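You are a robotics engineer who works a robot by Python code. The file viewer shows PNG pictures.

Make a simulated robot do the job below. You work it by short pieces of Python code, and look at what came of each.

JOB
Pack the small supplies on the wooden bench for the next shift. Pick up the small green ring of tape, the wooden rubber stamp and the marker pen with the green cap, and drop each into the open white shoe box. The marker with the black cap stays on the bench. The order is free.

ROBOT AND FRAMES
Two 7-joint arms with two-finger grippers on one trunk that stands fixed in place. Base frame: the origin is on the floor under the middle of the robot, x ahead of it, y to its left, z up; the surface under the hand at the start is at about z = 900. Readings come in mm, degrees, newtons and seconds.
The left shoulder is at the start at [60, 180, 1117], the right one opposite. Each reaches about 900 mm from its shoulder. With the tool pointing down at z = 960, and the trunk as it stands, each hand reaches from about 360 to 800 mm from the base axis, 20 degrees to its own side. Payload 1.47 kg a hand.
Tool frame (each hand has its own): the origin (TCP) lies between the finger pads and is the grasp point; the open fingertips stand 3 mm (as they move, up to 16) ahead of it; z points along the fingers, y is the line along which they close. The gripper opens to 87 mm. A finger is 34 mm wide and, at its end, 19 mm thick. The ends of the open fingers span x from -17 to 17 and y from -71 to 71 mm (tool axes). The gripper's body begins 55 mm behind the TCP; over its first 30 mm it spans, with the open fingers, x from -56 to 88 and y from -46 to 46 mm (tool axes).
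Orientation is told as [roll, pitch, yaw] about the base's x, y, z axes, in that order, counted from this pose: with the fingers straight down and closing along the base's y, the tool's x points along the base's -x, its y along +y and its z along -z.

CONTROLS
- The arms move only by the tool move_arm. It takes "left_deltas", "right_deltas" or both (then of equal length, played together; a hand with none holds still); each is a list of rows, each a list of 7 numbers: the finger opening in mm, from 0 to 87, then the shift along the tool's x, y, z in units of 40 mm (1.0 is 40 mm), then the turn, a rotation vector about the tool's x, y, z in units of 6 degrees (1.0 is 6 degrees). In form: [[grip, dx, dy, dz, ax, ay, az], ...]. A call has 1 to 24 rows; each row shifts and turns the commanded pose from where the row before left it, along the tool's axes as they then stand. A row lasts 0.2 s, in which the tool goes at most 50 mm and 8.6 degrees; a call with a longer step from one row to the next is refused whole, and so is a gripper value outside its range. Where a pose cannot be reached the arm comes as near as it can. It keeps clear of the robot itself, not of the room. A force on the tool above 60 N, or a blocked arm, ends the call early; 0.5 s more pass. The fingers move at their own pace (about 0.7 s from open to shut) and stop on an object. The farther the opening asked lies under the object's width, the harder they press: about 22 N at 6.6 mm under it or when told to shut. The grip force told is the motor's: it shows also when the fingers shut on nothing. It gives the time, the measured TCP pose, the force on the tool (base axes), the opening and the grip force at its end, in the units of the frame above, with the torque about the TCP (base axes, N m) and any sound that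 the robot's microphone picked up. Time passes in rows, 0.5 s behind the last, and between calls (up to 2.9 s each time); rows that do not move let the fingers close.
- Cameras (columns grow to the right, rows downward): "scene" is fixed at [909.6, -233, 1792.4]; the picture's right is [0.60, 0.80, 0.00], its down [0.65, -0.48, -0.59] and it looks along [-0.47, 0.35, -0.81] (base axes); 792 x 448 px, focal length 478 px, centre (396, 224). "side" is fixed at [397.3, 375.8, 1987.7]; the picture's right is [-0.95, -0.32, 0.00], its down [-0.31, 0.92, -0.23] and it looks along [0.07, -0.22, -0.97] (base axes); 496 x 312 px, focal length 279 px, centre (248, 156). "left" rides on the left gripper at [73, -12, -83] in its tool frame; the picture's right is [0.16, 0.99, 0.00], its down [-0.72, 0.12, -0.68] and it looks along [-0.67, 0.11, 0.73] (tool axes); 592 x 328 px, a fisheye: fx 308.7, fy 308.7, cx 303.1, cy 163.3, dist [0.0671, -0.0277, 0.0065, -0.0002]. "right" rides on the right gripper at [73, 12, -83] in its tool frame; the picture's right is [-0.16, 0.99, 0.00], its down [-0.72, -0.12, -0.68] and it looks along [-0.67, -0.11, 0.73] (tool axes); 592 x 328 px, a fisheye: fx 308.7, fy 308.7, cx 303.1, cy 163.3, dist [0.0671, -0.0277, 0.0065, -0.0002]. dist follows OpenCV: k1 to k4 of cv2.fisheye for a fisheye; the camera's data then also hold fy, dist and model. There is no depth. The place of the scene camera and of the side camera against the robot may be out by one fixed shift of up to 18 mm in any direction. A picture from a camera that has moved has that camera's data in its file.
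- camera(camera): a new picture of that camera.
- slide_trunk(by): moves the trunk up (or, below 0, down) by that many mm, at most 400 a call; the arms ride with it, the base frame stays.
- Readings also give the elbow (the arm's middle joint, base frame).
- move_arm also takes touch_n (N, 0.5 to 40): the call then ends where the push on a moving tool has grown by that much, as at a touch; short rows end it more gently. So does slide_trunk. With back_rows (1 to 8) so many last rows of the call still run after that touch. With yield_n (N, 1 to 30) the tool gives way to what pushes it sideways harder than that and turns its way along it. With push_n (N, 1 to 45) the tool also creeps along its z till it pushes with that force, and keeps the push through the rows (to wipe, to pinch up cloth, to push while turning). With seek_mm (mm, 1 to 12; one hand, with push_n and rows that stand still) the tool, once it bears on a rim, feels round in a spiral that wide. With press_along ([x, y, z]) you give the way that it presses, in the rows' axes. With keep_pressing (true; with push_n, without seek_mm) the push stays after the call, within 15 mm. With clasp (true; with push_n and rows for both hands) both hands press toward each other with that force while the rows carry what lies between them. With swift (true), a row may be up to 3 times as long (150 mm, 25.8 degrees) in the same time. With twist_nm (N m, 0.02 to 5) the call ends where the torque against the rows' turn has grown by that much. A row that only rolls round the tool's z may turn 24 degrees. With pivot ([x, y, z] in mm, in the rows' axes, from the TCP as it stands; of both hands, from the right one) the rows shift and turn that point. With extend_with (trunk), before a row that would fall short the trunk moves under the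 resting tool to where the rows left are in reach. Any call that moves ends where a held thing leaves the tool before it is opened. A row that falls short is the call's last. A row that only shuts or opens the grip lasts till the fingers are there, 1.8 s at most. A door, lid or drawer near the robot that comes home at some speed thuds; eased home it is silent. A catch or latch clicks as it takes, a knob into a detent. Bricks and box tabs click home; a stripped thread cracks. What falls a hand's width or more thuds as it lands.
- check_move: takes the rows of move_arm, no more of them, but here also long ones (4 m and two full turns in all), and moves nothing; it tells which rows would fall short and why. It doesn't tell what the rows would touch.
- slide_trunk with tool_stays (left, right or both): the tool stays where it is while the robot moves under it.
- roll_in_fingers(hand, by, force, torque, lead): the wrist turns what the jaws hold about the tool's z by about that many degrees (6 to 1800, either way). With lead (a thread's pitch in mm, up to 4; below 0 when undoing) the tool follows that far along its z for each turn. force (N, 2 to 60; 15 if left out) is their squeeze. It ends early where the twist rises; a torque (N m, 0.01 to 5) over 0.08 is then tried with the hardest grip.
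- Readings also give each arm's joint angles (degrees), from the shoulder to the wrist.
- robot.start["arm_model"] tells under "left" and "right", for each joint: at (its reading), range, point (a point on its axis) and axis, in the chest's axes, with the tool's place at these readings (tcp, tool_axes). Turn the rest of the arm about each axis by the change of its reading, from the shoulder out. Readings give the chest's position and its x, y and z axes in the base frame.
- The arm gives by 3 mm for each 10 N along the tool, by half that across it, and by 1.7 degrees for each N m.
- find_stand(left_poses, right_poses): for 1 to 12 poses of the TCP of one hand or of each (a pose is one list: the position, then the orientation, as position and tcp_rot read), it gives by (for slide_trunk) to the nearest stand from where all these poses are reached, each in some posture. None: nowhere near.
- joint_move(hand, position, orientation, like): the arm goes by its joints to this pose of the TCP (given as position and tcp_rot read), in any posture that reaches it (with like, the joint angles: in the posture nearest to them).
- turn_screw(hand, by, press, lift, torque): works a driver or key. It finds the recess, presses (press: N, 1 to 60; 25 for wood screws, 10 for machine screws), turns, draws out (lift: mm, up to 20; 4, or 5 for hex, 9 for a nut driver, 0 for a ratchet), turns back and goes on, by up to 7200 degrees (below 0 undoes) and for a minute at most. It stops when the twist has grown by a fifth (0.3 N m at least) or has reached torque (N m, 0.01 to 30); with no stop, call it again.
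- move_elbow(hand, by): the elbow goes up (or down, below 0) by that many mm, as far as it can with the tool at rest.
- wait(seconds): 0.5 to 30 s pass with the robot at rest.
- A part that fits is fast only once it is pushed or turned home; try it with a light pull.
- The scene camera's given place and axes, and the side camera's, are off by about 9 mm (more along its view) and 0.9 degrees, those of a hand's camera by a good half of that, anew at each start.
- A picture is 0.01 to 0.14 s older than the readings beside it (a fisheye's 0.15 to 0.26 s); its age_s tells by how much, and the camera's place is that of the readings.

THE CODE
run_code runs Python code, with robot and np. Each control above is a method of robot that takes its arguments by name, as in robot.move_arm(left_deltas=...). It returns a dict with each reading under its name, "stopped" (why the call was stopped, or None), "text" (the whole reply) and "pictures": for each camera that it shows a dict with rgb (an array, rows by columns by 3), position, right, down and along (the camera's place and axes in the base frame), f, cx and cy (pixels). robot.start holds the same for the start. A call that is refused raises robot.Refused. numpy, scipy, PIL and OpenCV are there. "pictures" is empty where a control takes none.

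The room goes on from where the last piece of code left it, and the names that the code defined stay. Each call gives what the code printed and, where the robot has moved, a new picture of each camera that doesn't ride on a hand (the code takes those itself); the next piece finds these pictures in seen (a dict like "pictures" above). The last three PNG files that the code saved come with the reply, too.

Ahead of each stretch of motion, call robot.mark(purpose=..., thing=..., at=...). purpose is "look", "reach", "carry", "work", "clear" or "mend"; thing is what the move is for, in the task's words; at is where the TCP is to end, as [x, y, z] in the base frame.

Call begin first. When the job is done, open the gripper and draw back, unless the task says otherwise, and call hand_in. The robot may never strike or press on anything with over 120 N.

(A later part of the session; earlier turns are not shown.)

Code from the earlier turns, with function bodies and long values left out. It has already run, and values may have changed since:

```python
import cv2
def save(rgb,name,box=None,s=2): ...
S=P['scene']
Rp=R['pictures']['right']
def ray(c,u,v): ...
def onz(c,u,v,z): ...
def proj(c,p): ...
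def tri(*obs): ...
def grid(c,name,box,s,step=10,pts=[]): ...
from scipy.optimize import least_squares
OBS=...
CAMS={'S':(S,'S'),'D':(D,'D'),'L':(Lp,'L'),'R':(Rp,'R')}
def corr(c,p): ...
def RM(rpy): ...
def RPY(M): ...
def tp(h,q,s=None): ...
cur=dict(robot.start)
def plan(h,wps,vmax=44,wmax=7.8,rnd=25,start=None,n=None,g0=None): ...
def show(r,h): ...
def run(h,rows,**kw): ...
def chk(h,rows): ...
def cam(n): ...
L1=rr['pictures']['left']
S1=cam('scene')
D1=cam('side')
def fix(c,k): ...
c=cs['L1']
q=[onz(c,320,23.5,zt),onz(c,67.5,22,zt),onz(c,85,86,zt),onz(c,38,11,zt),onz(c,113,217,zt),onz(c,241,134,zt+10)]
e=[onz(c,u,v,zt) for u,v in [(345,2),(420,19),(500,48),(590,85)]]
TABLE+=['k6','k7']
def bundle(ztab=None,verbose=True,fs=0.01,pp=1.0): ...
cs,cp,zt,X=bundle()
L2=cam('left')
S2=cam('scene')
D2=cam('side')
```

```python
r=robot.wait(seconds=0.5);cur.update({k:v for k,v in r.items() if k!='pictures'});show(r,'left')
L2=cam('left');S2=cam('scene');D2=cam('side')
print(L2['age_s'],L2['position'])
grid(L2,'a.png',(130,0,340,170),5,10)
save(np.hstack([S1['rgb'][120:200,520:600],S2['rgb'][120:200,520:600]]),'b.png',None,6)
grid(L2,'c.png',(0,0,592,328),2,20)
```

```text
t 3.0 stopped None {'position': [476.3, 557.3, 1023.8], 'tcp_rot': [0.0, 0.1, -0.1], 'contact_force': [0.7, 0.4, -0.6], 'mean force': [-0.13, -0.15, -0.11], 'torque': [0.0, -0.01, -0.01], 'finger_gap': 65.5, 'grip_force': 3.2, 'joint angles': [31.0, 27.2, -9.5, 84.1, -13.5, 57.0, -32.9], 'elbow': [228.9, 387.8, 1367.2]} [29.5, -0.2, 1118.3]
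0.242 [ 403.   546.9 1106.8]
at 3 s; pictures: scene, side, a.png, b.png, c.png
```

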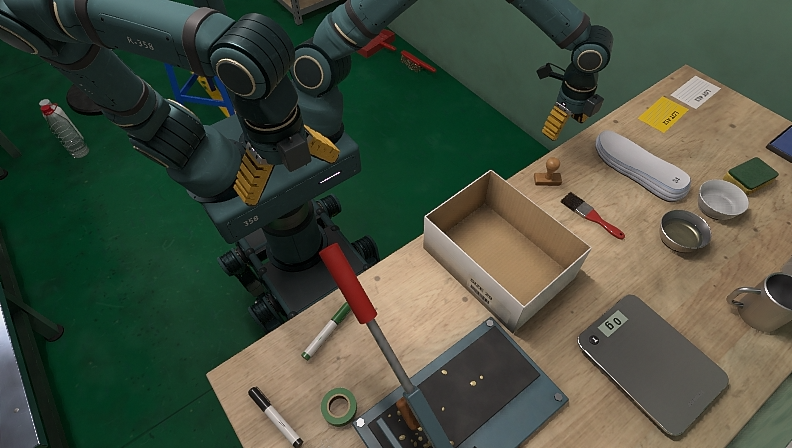

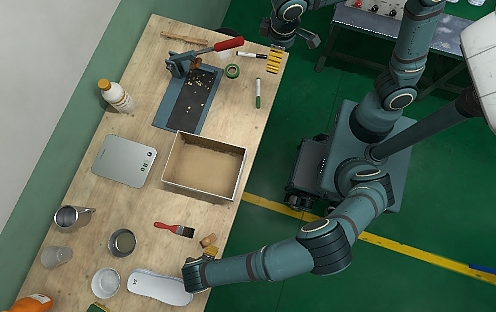

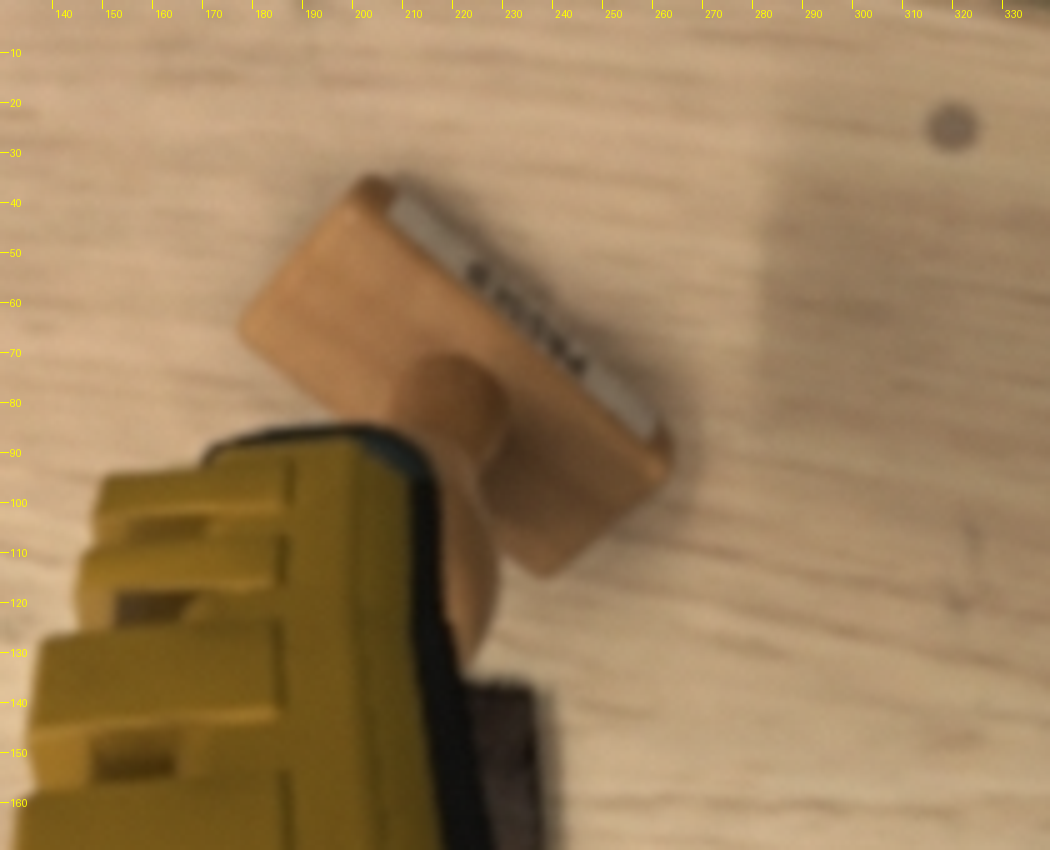

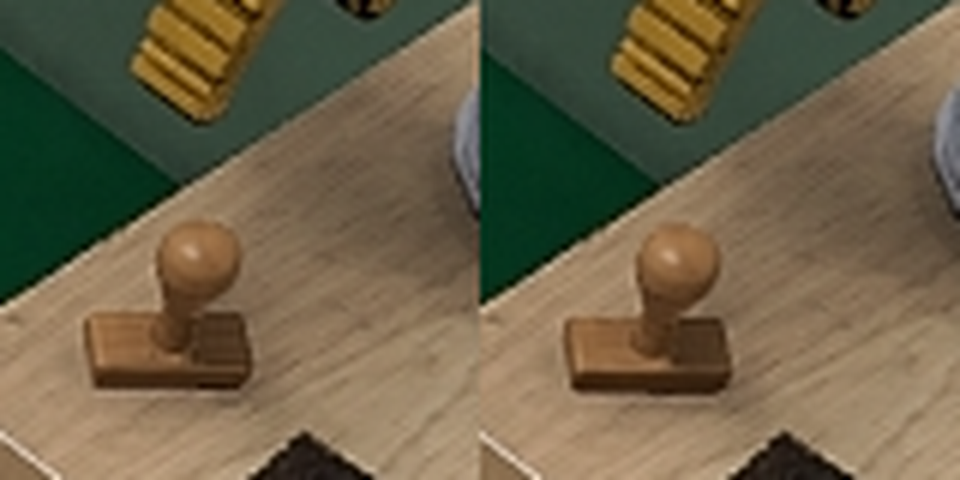

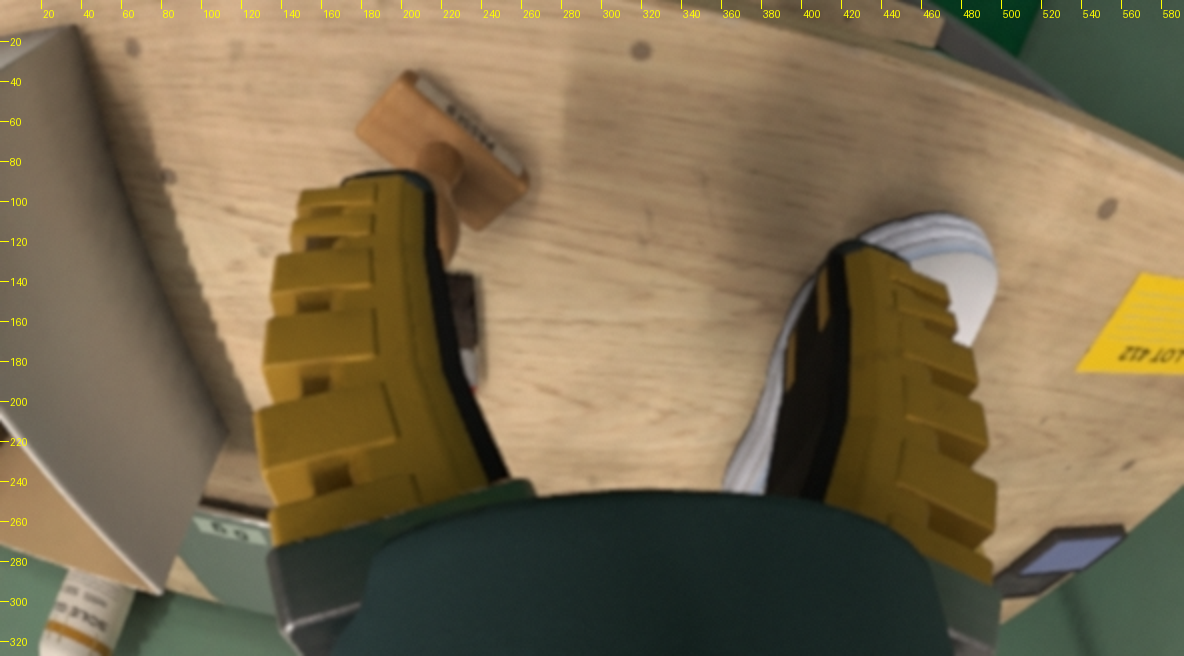

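```python
del CAMS['L1'];CAMS['L2']=(L2,'L')
for n in list(OBS):
    OBS[n].pop('L1',None)
for n in ['knob2','sb1','sb2','sb3','sb4','bris']: del OBS[n]
OBS['k4']['L2']=(553.2,104);OBS['boxFL']['L2']=(79.5,296);OBS['k5']['L2']=(563.7,232.3);OBS['k6']['L2']=(66,23.7);OBS['k7']['L2']=(83.5,88)
OBS['sb1']={'L2':(202,39),'S':(533.5,172.6)}
OBS['sb2']={'L2':(176.5,65),'S':(535.5,181.3)}
OBS['sb3']={'L2':(238.5,115.5),'S':(561.5,181.0)}
OBS['sb4']={'L2':(263.5,94),'S':(559.3,172.3)}
cs,cp,zt,X=bundle()
cen=np.mean([X['sb%d'%i] for i in (1,2,3,4)],0);print(cen)
for z in (950,955,960): print(z,onz(cs['S'],552.5,163.4,z))
grid(fix(D2,'D'),'a.png',(170,190,250,270),12,10,[X['sb%d'%i] for i in (1,2,3,4)]+[np.r_[cen[:2],957]])
```

```text
cost 21.659228913545302 zt 895.8029245772078 sh [-2.1  7.1 -8.9]
S [ 1.34  3.33  6.46 -0.21 -0.67  1.07] -0.04
D [ 0.48  5.8  -0.26 -0.39 -0.04  0.48] -0.12
L [-2.3   2.01 -0.74 -0.19  0.21 -0.35] -0.04
R [ 0.91 -0.93 -0.62  0.01 -0.11 -0.06] 0.03
  L [-0.21  0.43 -0.36 -0.09  0.01  0.  ]
  R [ 0.1  -0.1  -0.07  0.   -0.02 -0.01]
  L2 [-0.03 -0.21  0.28  0.06  0.03 -0.06]
tcorner [ 449.6 -346.7  895.8] {'D': 0.5, 'S': 0.3, 'R': 0.2}
tape [ 652.7 -181.1  913. ] {'D': 0.1, 'S': 0.2, 'R': 0.5, 'L': 0.5}
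gj [ 512.3 -101.9  907.5] {'D': 0.7, 'S': 0.4, 'R': 0.3}
gt [ 535.9 -177.6  906.9] {'D': 0.6, 'S': 0.3, 'R': 0.2}
ge [499.4 -56.  899.4] {'D': 0.4, 'R': 0.1}
bj [ 579.7 -282.6  907.6] {'D': 0.4, 'S': 0.3, 'R': 0.3}
bt [ 656.7 -268.8  908.6] {'D': 0.3, 'S': 0.3, 'R': 0.3}
cA [719.5   4.6 911.2] {'D': 0.2, 'S': 0.0, 'R': 0.1, 'L': 0.1}
cB [766.3  32.4 911.1] {'D': 0.3, 'S': 0.1, 'R': 0.0}
cC [767.5  51.7 911.2] {'D': 0.1, 'S': 0.1, 'R': 0.1}
cD [767.3 -38.8 911.3] {'D': 0.1, 'S': 0.1, 'R': 0.2, 'L': 0.0}
k1 [480.1  25.1 895.8] {'D': 0.2, 'S': 0.1}
k2 [ 574.4 -133.7  895.8] {'D': 0.2, 'S': 0.1, 'R': 0.2, 'L': 0.2}
k3 [627.9 138.4 895.8] {'S': 0.2, 'R': 0.2}
bolt1 [ 699.  -166.2  911.8] {'S': 0.1, 'R': 0.1}
platec [ 690.  -177.3  904.4] {'S': 0.4, 'R': 0.5, 'D': 0.0, 'L': 0.7}
htip [ 576.8  -99.8 1251.5] {'D': 0.2, 'S': 0.1}
hbase [ 660.6 -100.1 1181.3] {'D': 1.0, 'S': 0.3}
rodbase [ 752.4 -100.  1102.8] {'D': 0.1, 'S': 0.0}
boxNR [ 480.6  149.6 1011.9] {'D': 0.3, 'S': 0.2, 'R': 0.2}
boxFR [ 738.4  162.1 1012.2] {'D': 0.1, 'S': 0.0}
boxFL [ 728.5  351.4 1010.7] {'D': 0.2, 'S': 0.4, 'R': 0.4, 'L': 0.7, 'L2': 0.6}
knob [477.9 554.4 958.5] {'D': 0.3, 'S': 0.5, 'L': 0.3}
brush [721.4 507.3 907. ] {'S': 0.1, 'L': 0.1, 'D': 0.2}
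btn [844.9 265.1 914.2] {'S': 0.0, 'L': 0.1, 'D': 0.1}
k4 [482.8 800.2 895.9] {'S': 0.3, 'L': 0.2, 'L2': 0.1}
k5 [ 679.8 1022.8  895.8] {'S': 0.1, 'L': 0.1, 'L2': 0.3}
k6 [481.4 366.4 895.8] {'D': 0.2, 'L2': 0.2}
k7 [541.7 370.3 895.8] {'D': 0.2, 'L': 0.1, 'L2': 0.1}
boxNL [ 470.2  338.5 1009.9] {'S': 0.3, 'D': 0.5}
sb1 [484.1 488.1 909.8] {'L2': 0.6, 'S': 0.6}
sb2 [505.5 469.5 911.2] {'L2': 0.2, 'S': 0.1}
sb3 [542.8 517.  912.2] {'L2': 0.3, 'S': 0.2}
sb4 [521.1 534.4 911.7] {'L2': 0.0, 'S': 0.0}
[513.39398755 502.26123315 911.22785951]
950 [510.08625054 509.48966821 950.        ]
955 [512.49082058 505.05055494 955.        ]
960 [514.89539062 500.61144167 960.        ]
at 3 s; pictures: a.png
```

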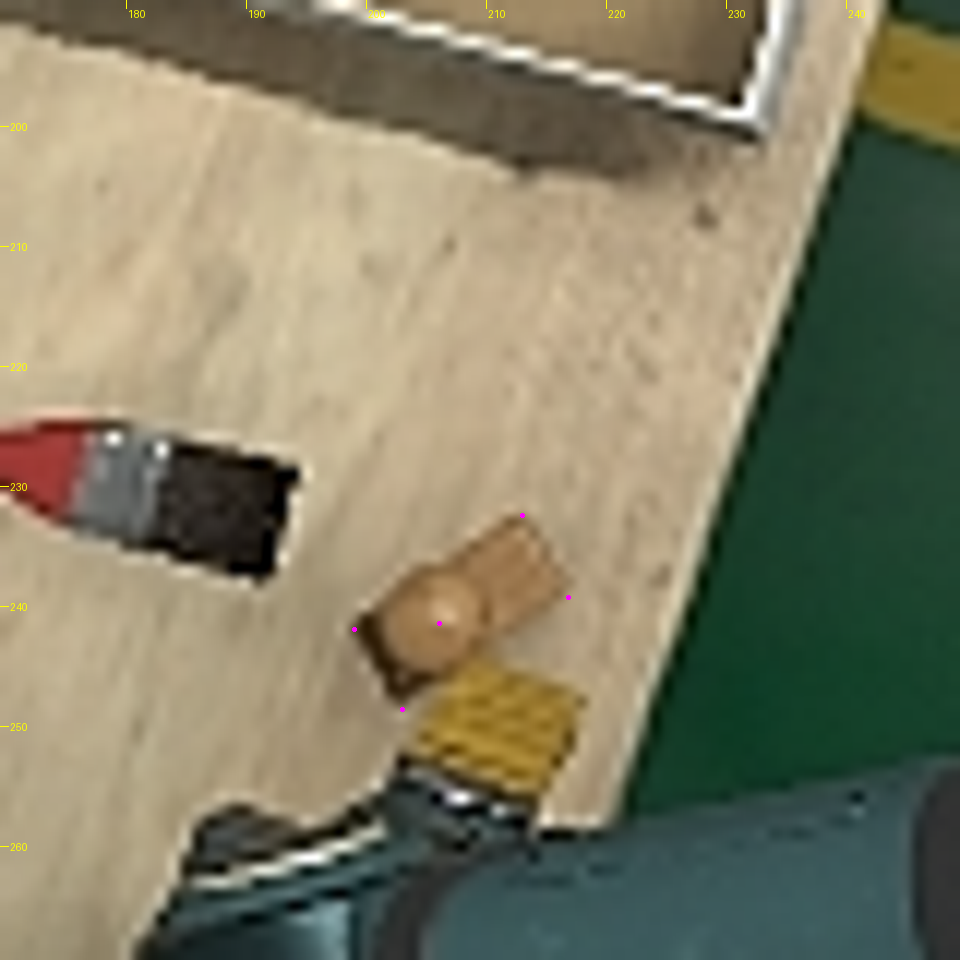

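```python
rows,poses=plan('left',[((513.5,502.5,1002),(0,0,0),64),((513.5,502.5,955),(0,0,0),64)],vmax=30,rnd=10)
print(poses.round())
robot.mark(purpose='reach',thing='wooden rubber stamp',at=[513.5,502.5,955])
r=run('left',rows)
L3=cam('left');grid(corr(L3,cp['L']),'a.png',(0,0,592,328),2,20,[(513.5,502.5,958),tp('left',(0,0,0),cur)])
grid(fix(cam('scene'),'S'),'b.png',(490,90,620,210),6,10)
```

```text
[[ 483.  548. 1020.    0.    0.   -0.]
 [ 495.  530. 1013.    0.    0.   -0.]
 [ 510.  507. 1002.    0.    0.   -0.]
 [ 513.  503.  978.    0.    0.   -0.]
 [ 513.  503.  962.    0.    0.   -0.]
 [ 513.  502.  955.    0.    0.    0.]]
t 4.5 stopped None {'position': [515.3, 503.4, 952.8], 'tcp_rot': [0.0, 0.2, 0.0], 'contact_force': [-0.2, 0.1, -0.3], 'torque': [0.0, 0.02, 0.01], 'finger_gap': 65.5, 'grip_force': 3.0, 'joint angles': [26.2, 34.5, -9.6, 87.3, -15.1, 48.4, -24.6], 'elbow': [270.7, 378.6, 1340.2]} [29.5, -0.2, 1118.3]
  > left joints allow a turn about the tool's z of: [170.0, -250.0]
at 5 s; pictures: scene, side, a.png, b.png
```

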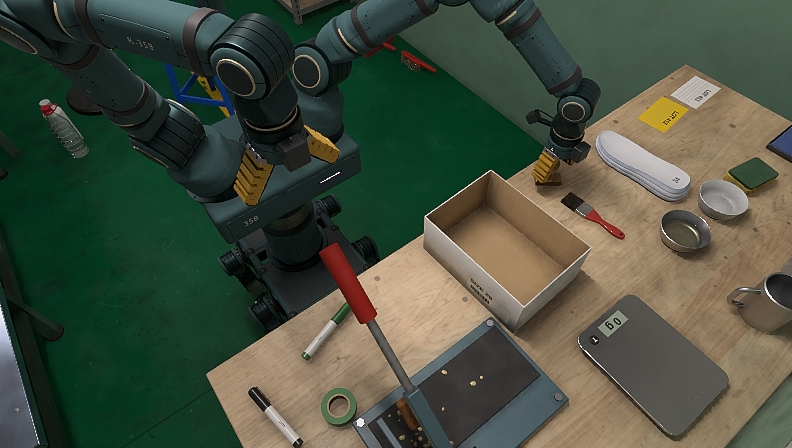

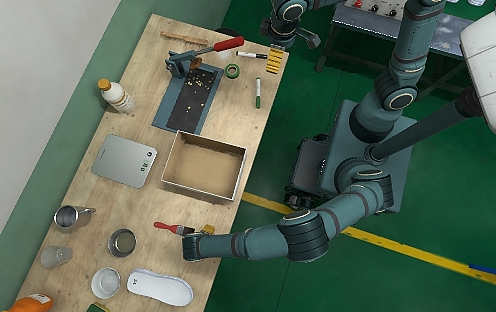

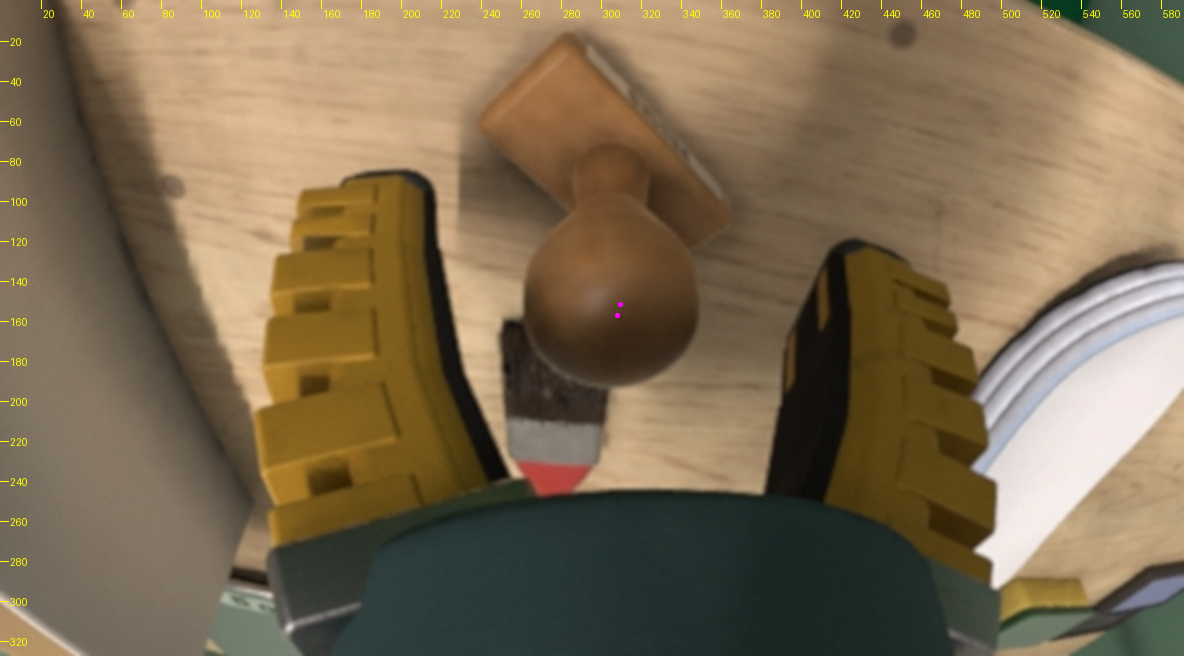

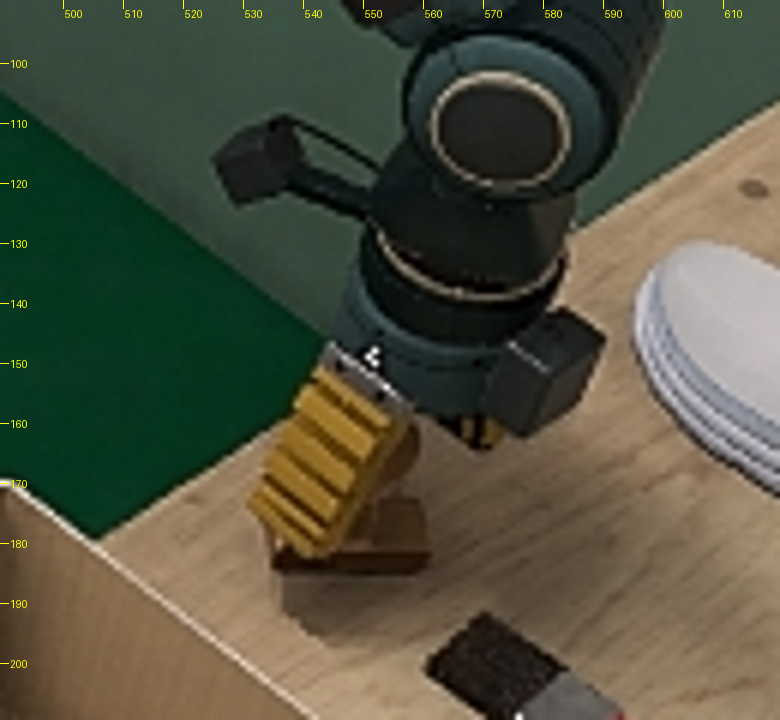

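```python
r=run('left',[[20,0,0,0,0,0,0]])
L4=cam('left');grid(corr(L4,cp['L']),'a.png',(0,0,592,328),2,20)
g=20
rows,poses=plan('left',[((518,495,1100),(0,-2,0),g),((600,285,1105),(0,-8,0),g),((660,282,1030),(0,-4,0),g),((662,282,975),(0,0,0),g)],rnd=28,vmax=42)
print(poses.round());t=chk('left',rows)
```

```text
t 5.8 stopped None {'position': [515.2, 503.5, 952.9], 'tcp_rot': [0.0, 0.1, 0.0], 'contact_force': [-0.6, 0.4, 0.4], 'mean force': [-0.13, 0.03, -0.1], 'torque': [0.0, -0.03, 0.01], 'finger_gap': 22.1, 'grip_force': 6.0, 'joint angles': [26.2, 34.5, -9.6, 87.3, -15.1, 48.3, -24.6], 'elbow': [266.6, 377.7, 1339.7]} [29.5, -0.2, 1118.3]
  > left joints allow a turn about the tool's z of: [170.0, -250.0]
[[ 5.160e+02  5.030e+02  9.690e+02  0.000e+00 -0.000e+00  0.000e+00]
 [ 5.160e+02  5.010e+02  1.003e+03  0.000e+00 -1.000e+00  0.000e+00]
 [ 5.170e+02  4.980e+02  1.044e+03  0.000e+00 -1.000e+00  0.000e+00]
 [ 5.200e+02  4.890e+02  1.084e+03  0.000e+00 -2.000e+00  0.000e+00]
 [ 5.340e+02  4.550e+02  1.100e+03  0.000e+00 -3.000e+00  0.000e+00]
 [ 5.490e+02  4.160e+02  1.102e+03  0.000e+00 -4.000e+00  0.000e+00]
 [ 5.640e+02  3.780e+02  1.103e+03  0.000e+00 -5.000e+00  0.000e+00]
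 [ 5.790e+02  3.390e+02  1.104e+03  0.000e+00 -6.000e+00  0.000e+00]
 [ 5.970e+02  3.020e+02  1.100e+03  0.000e+00 -7.000e+00  0.000e+00]
 [ 6.230e+02  2.850e+02  1.075e+03  0.000e+00 -6.000e+00  0.000e+00]
 [ 6.470e+02  2.830e+02  1.041e+03  0.000e+00 -5.000e+00  0.000e+00]
 [ 6.590e+02  2.820e+02  1.008e+03  0.000e+00 -2.000e+00  0.000e+00]
 [ 6.610e+02  2.820e+02  9.850e+02  0.000e+00 -1.000e+00  0.000e+00]
 [ 6.620e+02  2.820e+02  9.750e+02  0.000e+00  0.000e+00  0.000e+00]]
14 rows: every row is in reach
at 6 s; pictures: scene, side, a.png
```

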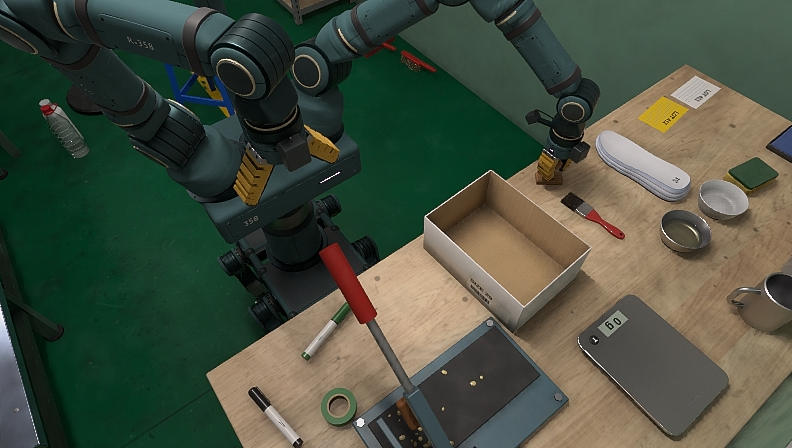

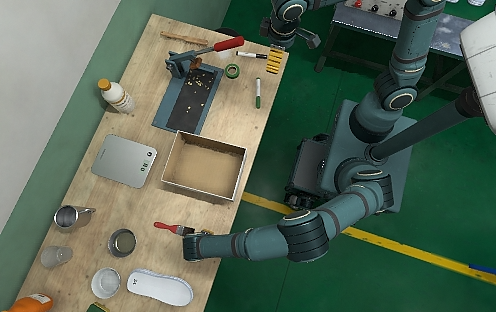

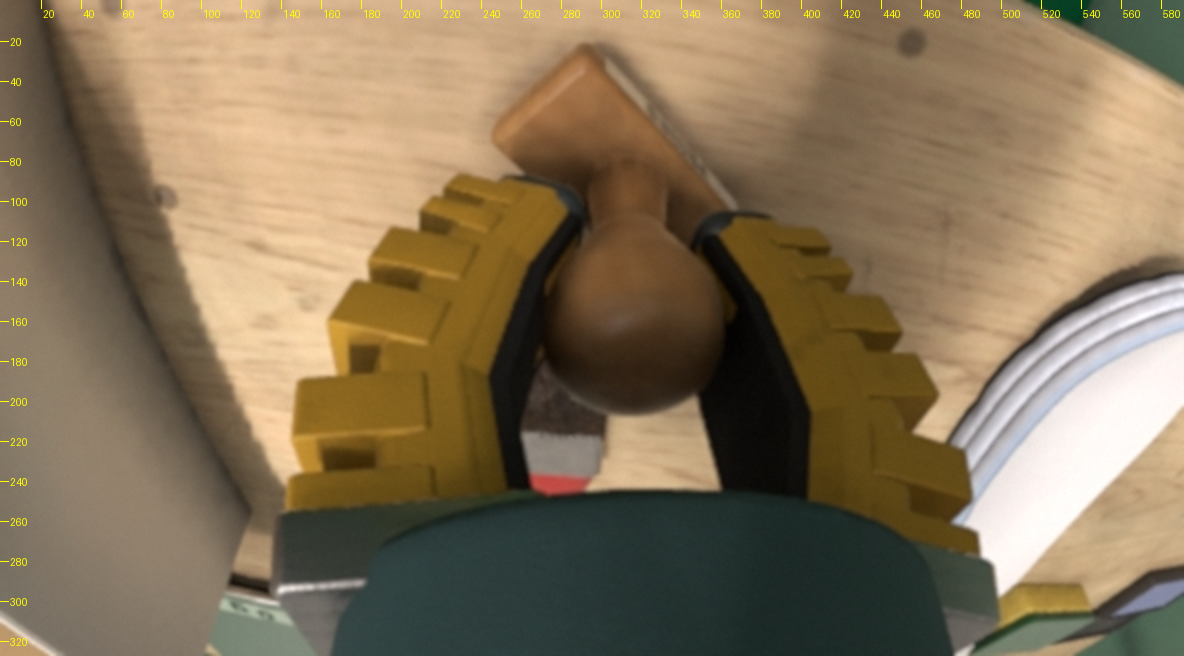

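```python
g=16
rows,poses=plan('left',[((518,495,1100),(0,-2,0),g),((600,285,1105),(0,-8,0),g),((655,280,1030),(0,-4,0),g),((657,280,961),(0,0,0),g)],rnd=28,vmax=42,g0=g)
t=chk('left',rows)
if 'every row' in t:
    robot.mark(purpose='carry',thing='wooden rubber stamp',at=[657,280,961])
    r=run('left',rows)
    L5=cam('left');grid(corr(L5,cp['L']),'a.png',(0,0,592,328),2,20)
    grid(fix(cam('scene'),'S'),'b.png',(400,120,660,350),4,20)
```

```text
15 rows: every row is in reach
t 9.3 stopped None {'position': [660.1, 281.2, 960.9], 'tcp_rot': [0.1, -0.3, 0.1], 'contact_force': [-0.4, -1.0, -0.2], 'torque': [-0.03, 0.0, 0.0], 'finger_gap': 22.1, 'grip_force': 12.8, 'joint angles': [4.4, 48.7, -6.0, 73.0, -18.6, 56.5, 1.9], 'elbow': [357.1, 277.2, 1305.8]} [29.7, -0.1, 1118.3]
  > left joints allow a turn about the tool's z of: [190.0, -210.0]
at 9 s; pictures: scene, side, a.png, b.png
```

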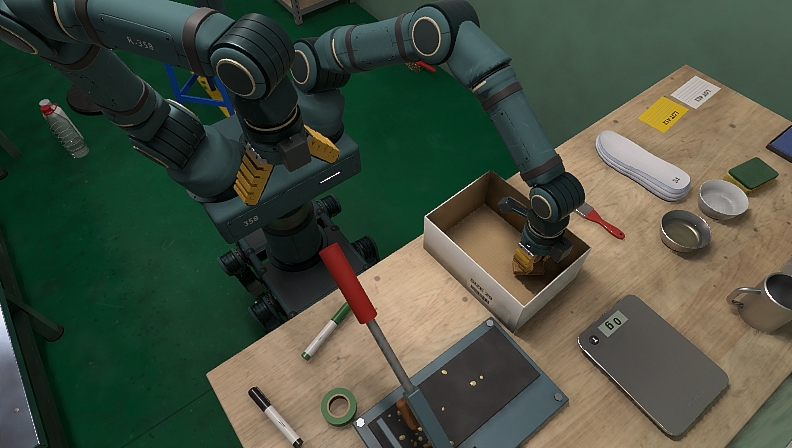

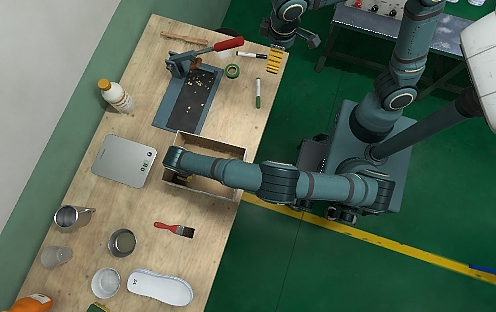

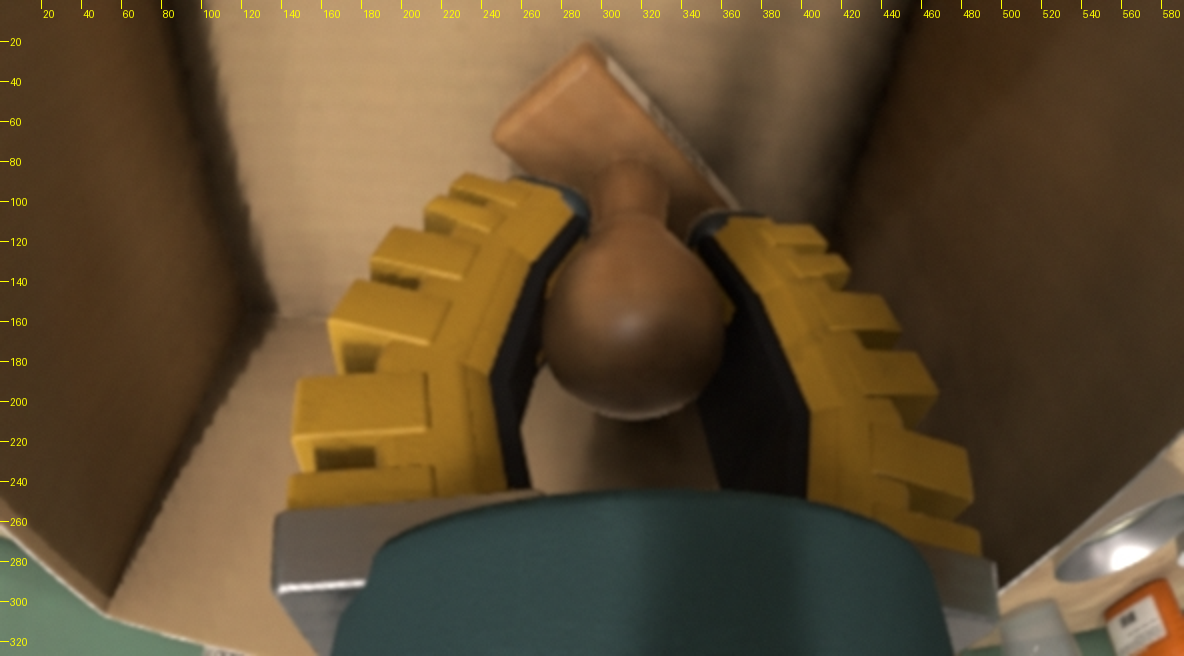

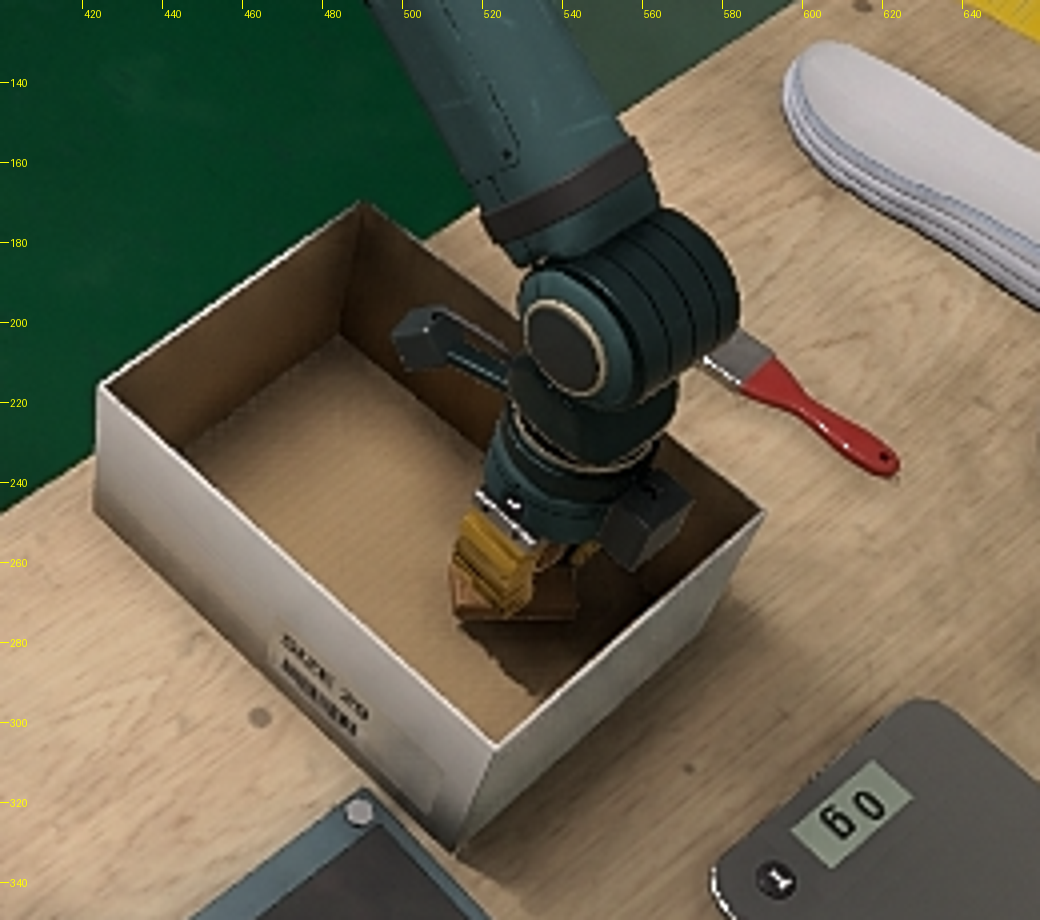

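```python
g=50
rows,poses=plan('left',[((658,281,1010),(0,-2,0),g),((610,290,1085),(0,-5,0),g),((470,450,1140),(0,0,0),g)],rnd=15,vmax=44,g0=g)
print(poses.round().astype(int))
rows=[[g,0,0,0,0,0,0]]+rows
t=chk('left',rows)
if 'every row' in t:
    robot.mark(purpose='clear',thing='wooden rubber stamp',at=[470,450,1140])
    r=run('left',rows)
    grid(fix(cam('scene'),'S'),'b.png',(400,120,660,350),4,20)
```

```text
[[ 659  281  977    0   -1    0]
 [ 655  282 1008    0   -2    0]
 [ 637  285 1044    0   -3    0]
 [ 614  291 1076    0   -5    0]
 [ 589  315 1093    0   -4    0]
 [ 563  344 1103    0   -3    0]
 [ 538  373 1113    0   -2    0]
 [ 512  402 1123    0   -2    0]
 [ 490  427 1132    0   -1    0]
 [ 476  443 1137    0    0    0]
 [ 470  450 1140    0    0    0]]
12 rows: every row is in reach
t 12.5 stopped None {'position': [466.3, 447.7, 1140.7], 'tcp_rot': [-0.3, 0.2, -0.1], 'contact_force': [0.2, -0.1, 0.4], 'torque': [0.0, 0.01, 0.01], 'finger_gap': 52.1, 'grip_force': 3.9, 'joint angles': [14.6, 11.9, -10.7, 93.8, -17.1, 67.0, -19.2], 'elbow': [165.5, 334.0, 1431.7]} [29.4, -0.1, 1118.3]
  > left joints allow a turn about the tool's z of: [160.0, -200.0]
at 13 s; pictures: scene, side, b.png
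```

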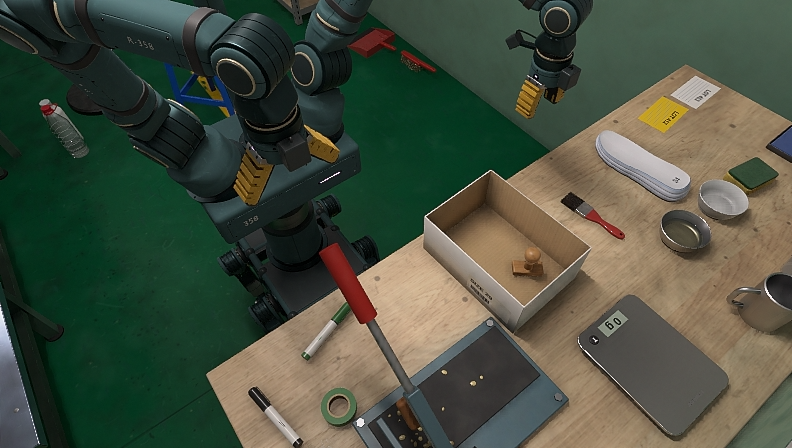

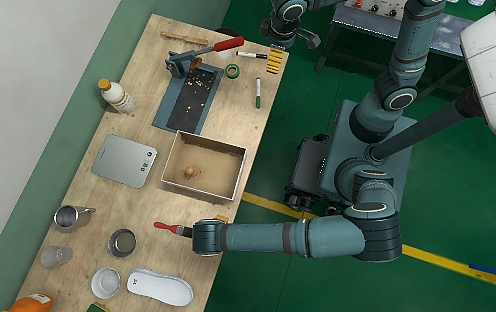

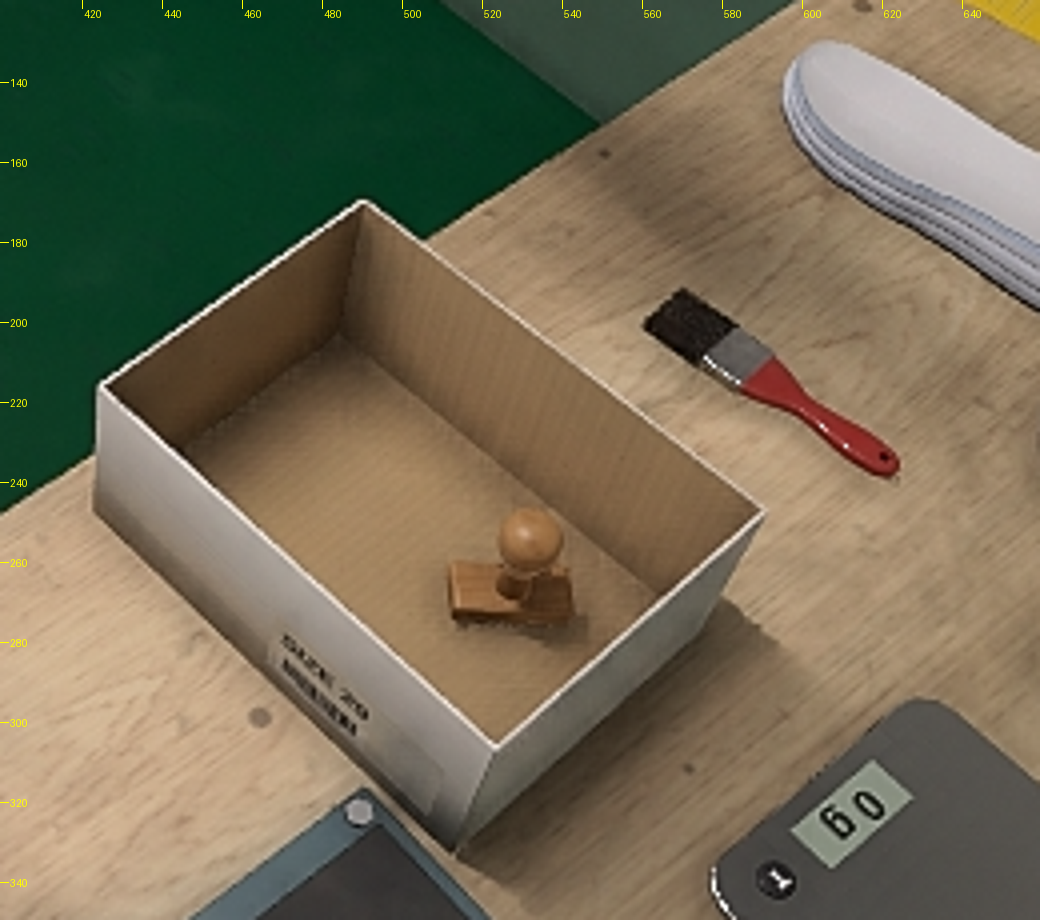

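```python
def caps(a,b,r,n=12): return [(np.array(a,float)+(np.array(b,float)-a)*t,r) for t in np.linspace(0,1,n)]
LEV=caps((577,-100,1251),(661,-100,1181),16,20)+caps((661,-100,1181),(752,-100,1103),8,20)+caps((752,-100,1103),(840,-100,1030),20)+caps((740,-100,1040),(780,-100,1010),30)
LC=np.array([c for c,r in LEV]);LR=np.array([r for c,r in LEV])
BOX=np.array([X[k][:2] for k in ['boxNR','boxFR','boxFL','boxNL']])
def hand(q,g,elb=None):
    p=q[:3];M=RM(q[3:]);o={}
    f=[]
    for sx in(-7,7):
        for sy in(-1,1):
            f+=caps((sx,sy*32,-60),(sx,sy*(22+g*.3),-25),14,4)+caps((sx,sy*(22+g*.3),-25),(sx,sy*(g/2+13),2-g*.12),13,4)
    o['fing']=f;o['body']=caps((0,0,-85),(0,0,-170),40);o['wrist']=[(np.array([0,0,-192.]),56)]
    o['fbox']=caps((-42,0,-70),(-42,0,-95),21,3);o['cam']=caps((79,12,-89),(35,5,-110),19,4)
    o={k:[(p+M@c,r) for c,r in v] for k,v in o.items()}
    w=o['wrist'][0][0];sh=np.array([60,-180,1118.]);d=w-sh;Ld=np.linalg.norm(d);d/=Ld
    a=min((366**2-338**2+Ld**2)/(2*Ld),366);hh=np.sqrt(366**2-a*a);up=np.array([0,-.35,1]);up-=up@d*d;up/=np.linalg.norm(up)
    e=sh+a*d+hh*up if elb is None else np.array(elb)
    o['fore']=caps(w,e,50)
    return o
def clear(q,g,elb=None):
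    o=hand(q,g,elb);a={};b={}
    for k,v in o.items():
        a[k]=min((np.linalg.norm(LC-c,axis=1)-LR-r).min() for c,r in v)
        m=1e9
        for c,r in v:
            for i in range(4):
                A,B=BOX[i],BOX[(i+1)%4];t=np.clip((c[:2]-A)@(B-A)/((B-A)@(B-A)),0,1)
                m=min(m,np.hypot(np.linalg.norm(c[:2]-A-t*(B-A)),max(0,c[2]-1012))-r-2)
        b[k]=m
    ka=min(a,key=a.get);kb=min(b,key=b.get)
    return f"lever {a[ka]:.0f} {ka}; box {b[kb]:.0f} {kb}"
def report(rows,poses):
    for r_,q in zip(rows,poses): print(q.round().astype(int),round(r_[0]),clear(q,r_[0]))
ax=X['gj']-X['gt'];ax[2]=0;ax/=np.linalg.norm(ax);yawm=-np.degrees(np.arctan2(ax[1],-ax[0]));print(yawm)
R1=cam('right');print(np.abs(cv2.GaussianBlur(R1['rgb'].astype(float),(5,5),0)-cv2.GaussianBlur(Rp['rgb'].astype(float),(5,5),0))[0:130,170:340].max())
rows,poses=plan('right',[((455,-110,1030),(0,0,-58),56),((518.5,-121.5,965),(0,0,yawm),50)],rnd=25)
report(rows,poses);t=chk('right',rows)
```

```text
-72.70246415060709
15.1953125
[ 456  -86 1267    0    0   -3] 85 lever 80 fbox; box 304 fing
[ 456  -88 1241    0    0   -9] 82 lever 63 fbox; box 286 fing
[ 456  -92 1209    0    0  -16] 78 lever 49 fbox; box 264 fing
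[ 456  -95 1177    0    0  -24] 74 lever 47 fbox; box 246 fing
[ 456  -98 1145    0    0  -31] 70 lever 52 fbox; box 231 fing
[ 455 -101 1112    0    0  -39] 66 lever 61 wrist; box 221 fing
[ 455 -105 1080    0    0  -46] 62 lever 52 wrist; box 216 fing
[ 457 -108 1048    0    0  -54] 58 lever 49 wrist; box 212 cam
[ 471 -113 1015    0    0  -61] 55 lever 43 wrist; box 191 cam
[ 495 -117  989    0    0  -67] 52 lever 37 wrist; box 180 cam
[ 511 -120  972    0    0  -71] 51 lever 38 wrist; box 177 cam
[ 519 -121  965    0    0  -73] 50 lever 40 wrist; box 177 cam
12 rows: every row is in reach
at 13 s; pictures: scene, side
```

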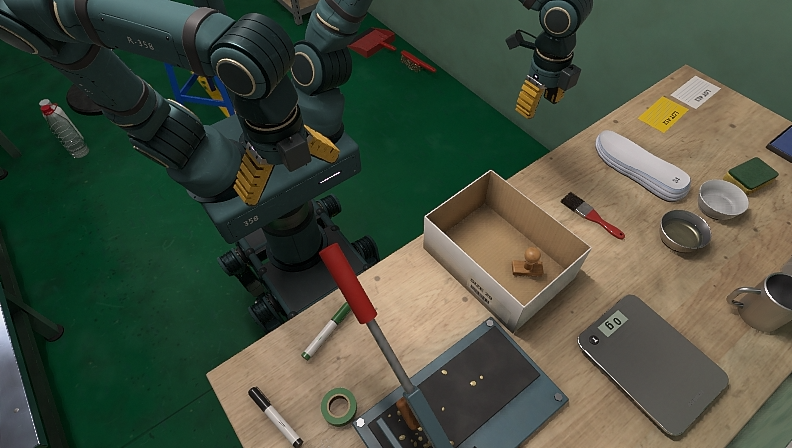

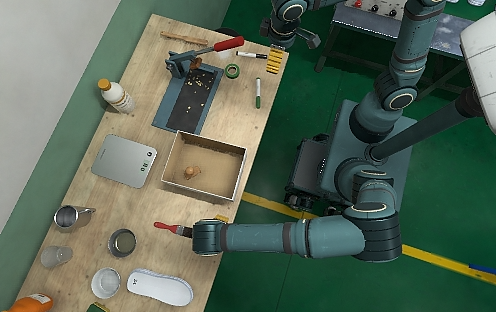

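```python
robot.mark(purpose='reach',thing='marker pen with the green cap',at=[518.5,-121.5,914])
r=run('right',rows)
R2=cam('right');grid(corr(R2,cp['R']),'a.png',(0,0,592,328),2,20,[X[k] for k in ['gj','gt','k2','tape','bj','bt','tcorner','bolt1']])
```

```text
t 15.4 stopped None {'position': [518.6, -121.9, 968.3], 'tcp_rot': [0.0, 0.2, -73.0], 'contact_force': [0.3, 0.6, -0.4], 'torque': [0.0, -0.02, 0.03], 'finger_gap': 52.5, 'grip_force': 3.9, 'joint angles': [-17.0, 35.7, -10.9, 109.9, -21.1, 39.7, 97.7], 'elbow': [293.0, -214.1, 1395.7]} [29.5, -0.2, 1118.3]
  > right joints allow a turn about the tool's z of: [140.0, -300.0]
at 15 s; pictures: scene, side, a.png
```

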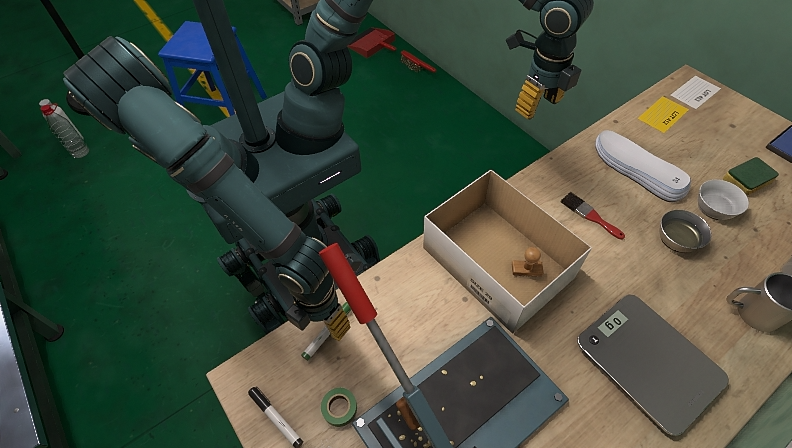

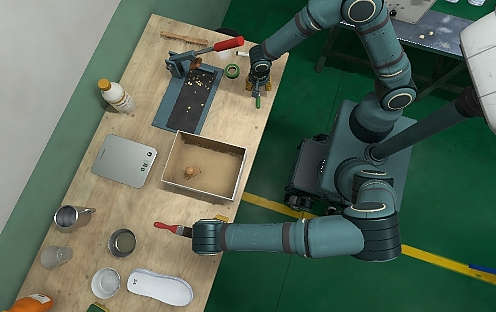

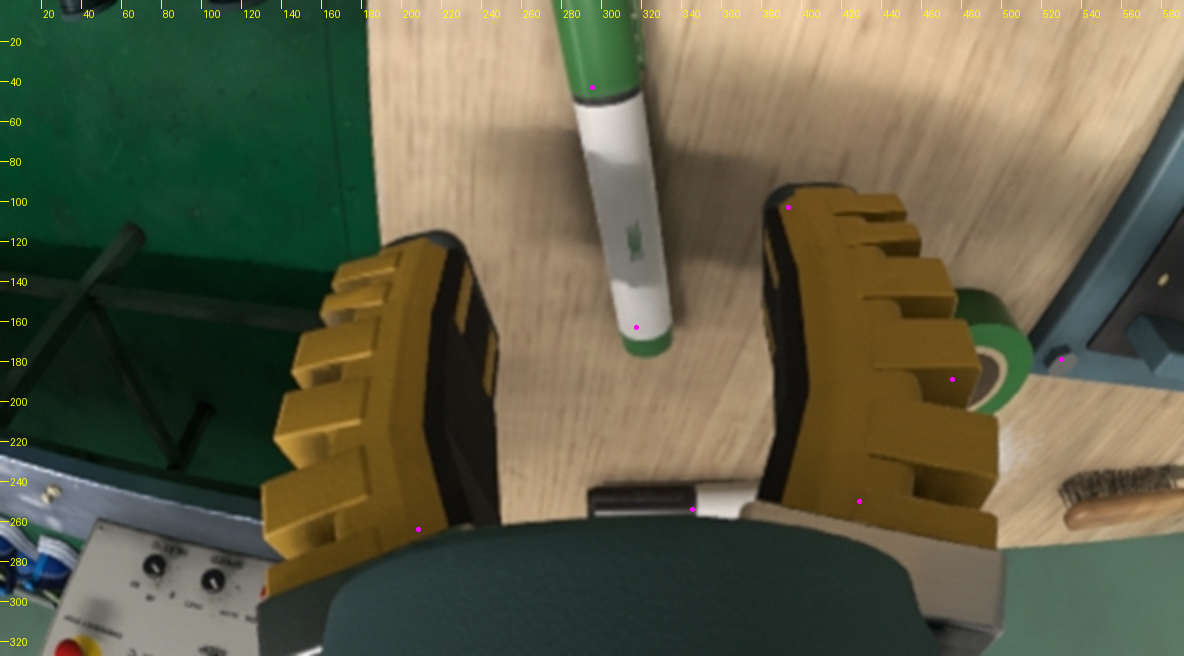

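```python
S3=cam('scene');D3=cam('side')
save(np.hstack([S['rgb'][290:430,280:370],S3['rgb'][290:430,280:370]]),'b.png',None,6)
c=corr(R2,cp['R'])
grid(c,'a.png',(250,0,380,200),5,10)
for z in (903,905,908):
    e=[onz(c,u,v,z) for u,v in [(286,52),(321,47),(309,163),(335,161)]]
    print(z,((e[0]+e[1])/2).round(1),((e[2]+e[3])/2).round(1),np.linalg.norm(e[0]-e[1]),np.linalg.norm(e[2]-e[3]))
print([onz(c,u,v,zt).round(1) for u,v in [(183,5),(188.5,118)]])
print(tri((c,303.5,47),(cs['S'],333.75,321.5),(cs['R'],297.1,16.9)),tri((c,322,163),(cs['S'],306.5,353.75),(cs['R'],250.9,40.1)))
```

```text
903 [ 516.6 -106.3  903. ] [ 539.  -179.7  903. ] 17.625240052391103 16.843163379895135
905 [ 516.5 -105.5  905. ] [ 538.6 -177.9  905. ] 17.385648810483268 16.614203409996765
908 [ 516.3 -104.4  908. ] [ 538.  -175.2  908. ] 17.026261947621556 16.270763455149414
[array([453.4, -90.8, 895.8]), array([ 452. , -161.3,  895.8])]
(array([ 513.8, -102. ,  908.8]), [2.4, 0.7, 2.1]) (array([ 536.8, -177.3,  906.8]), [1.6, 0.5, 1.2])
at 15 s; pictures: b.png, a.png
```

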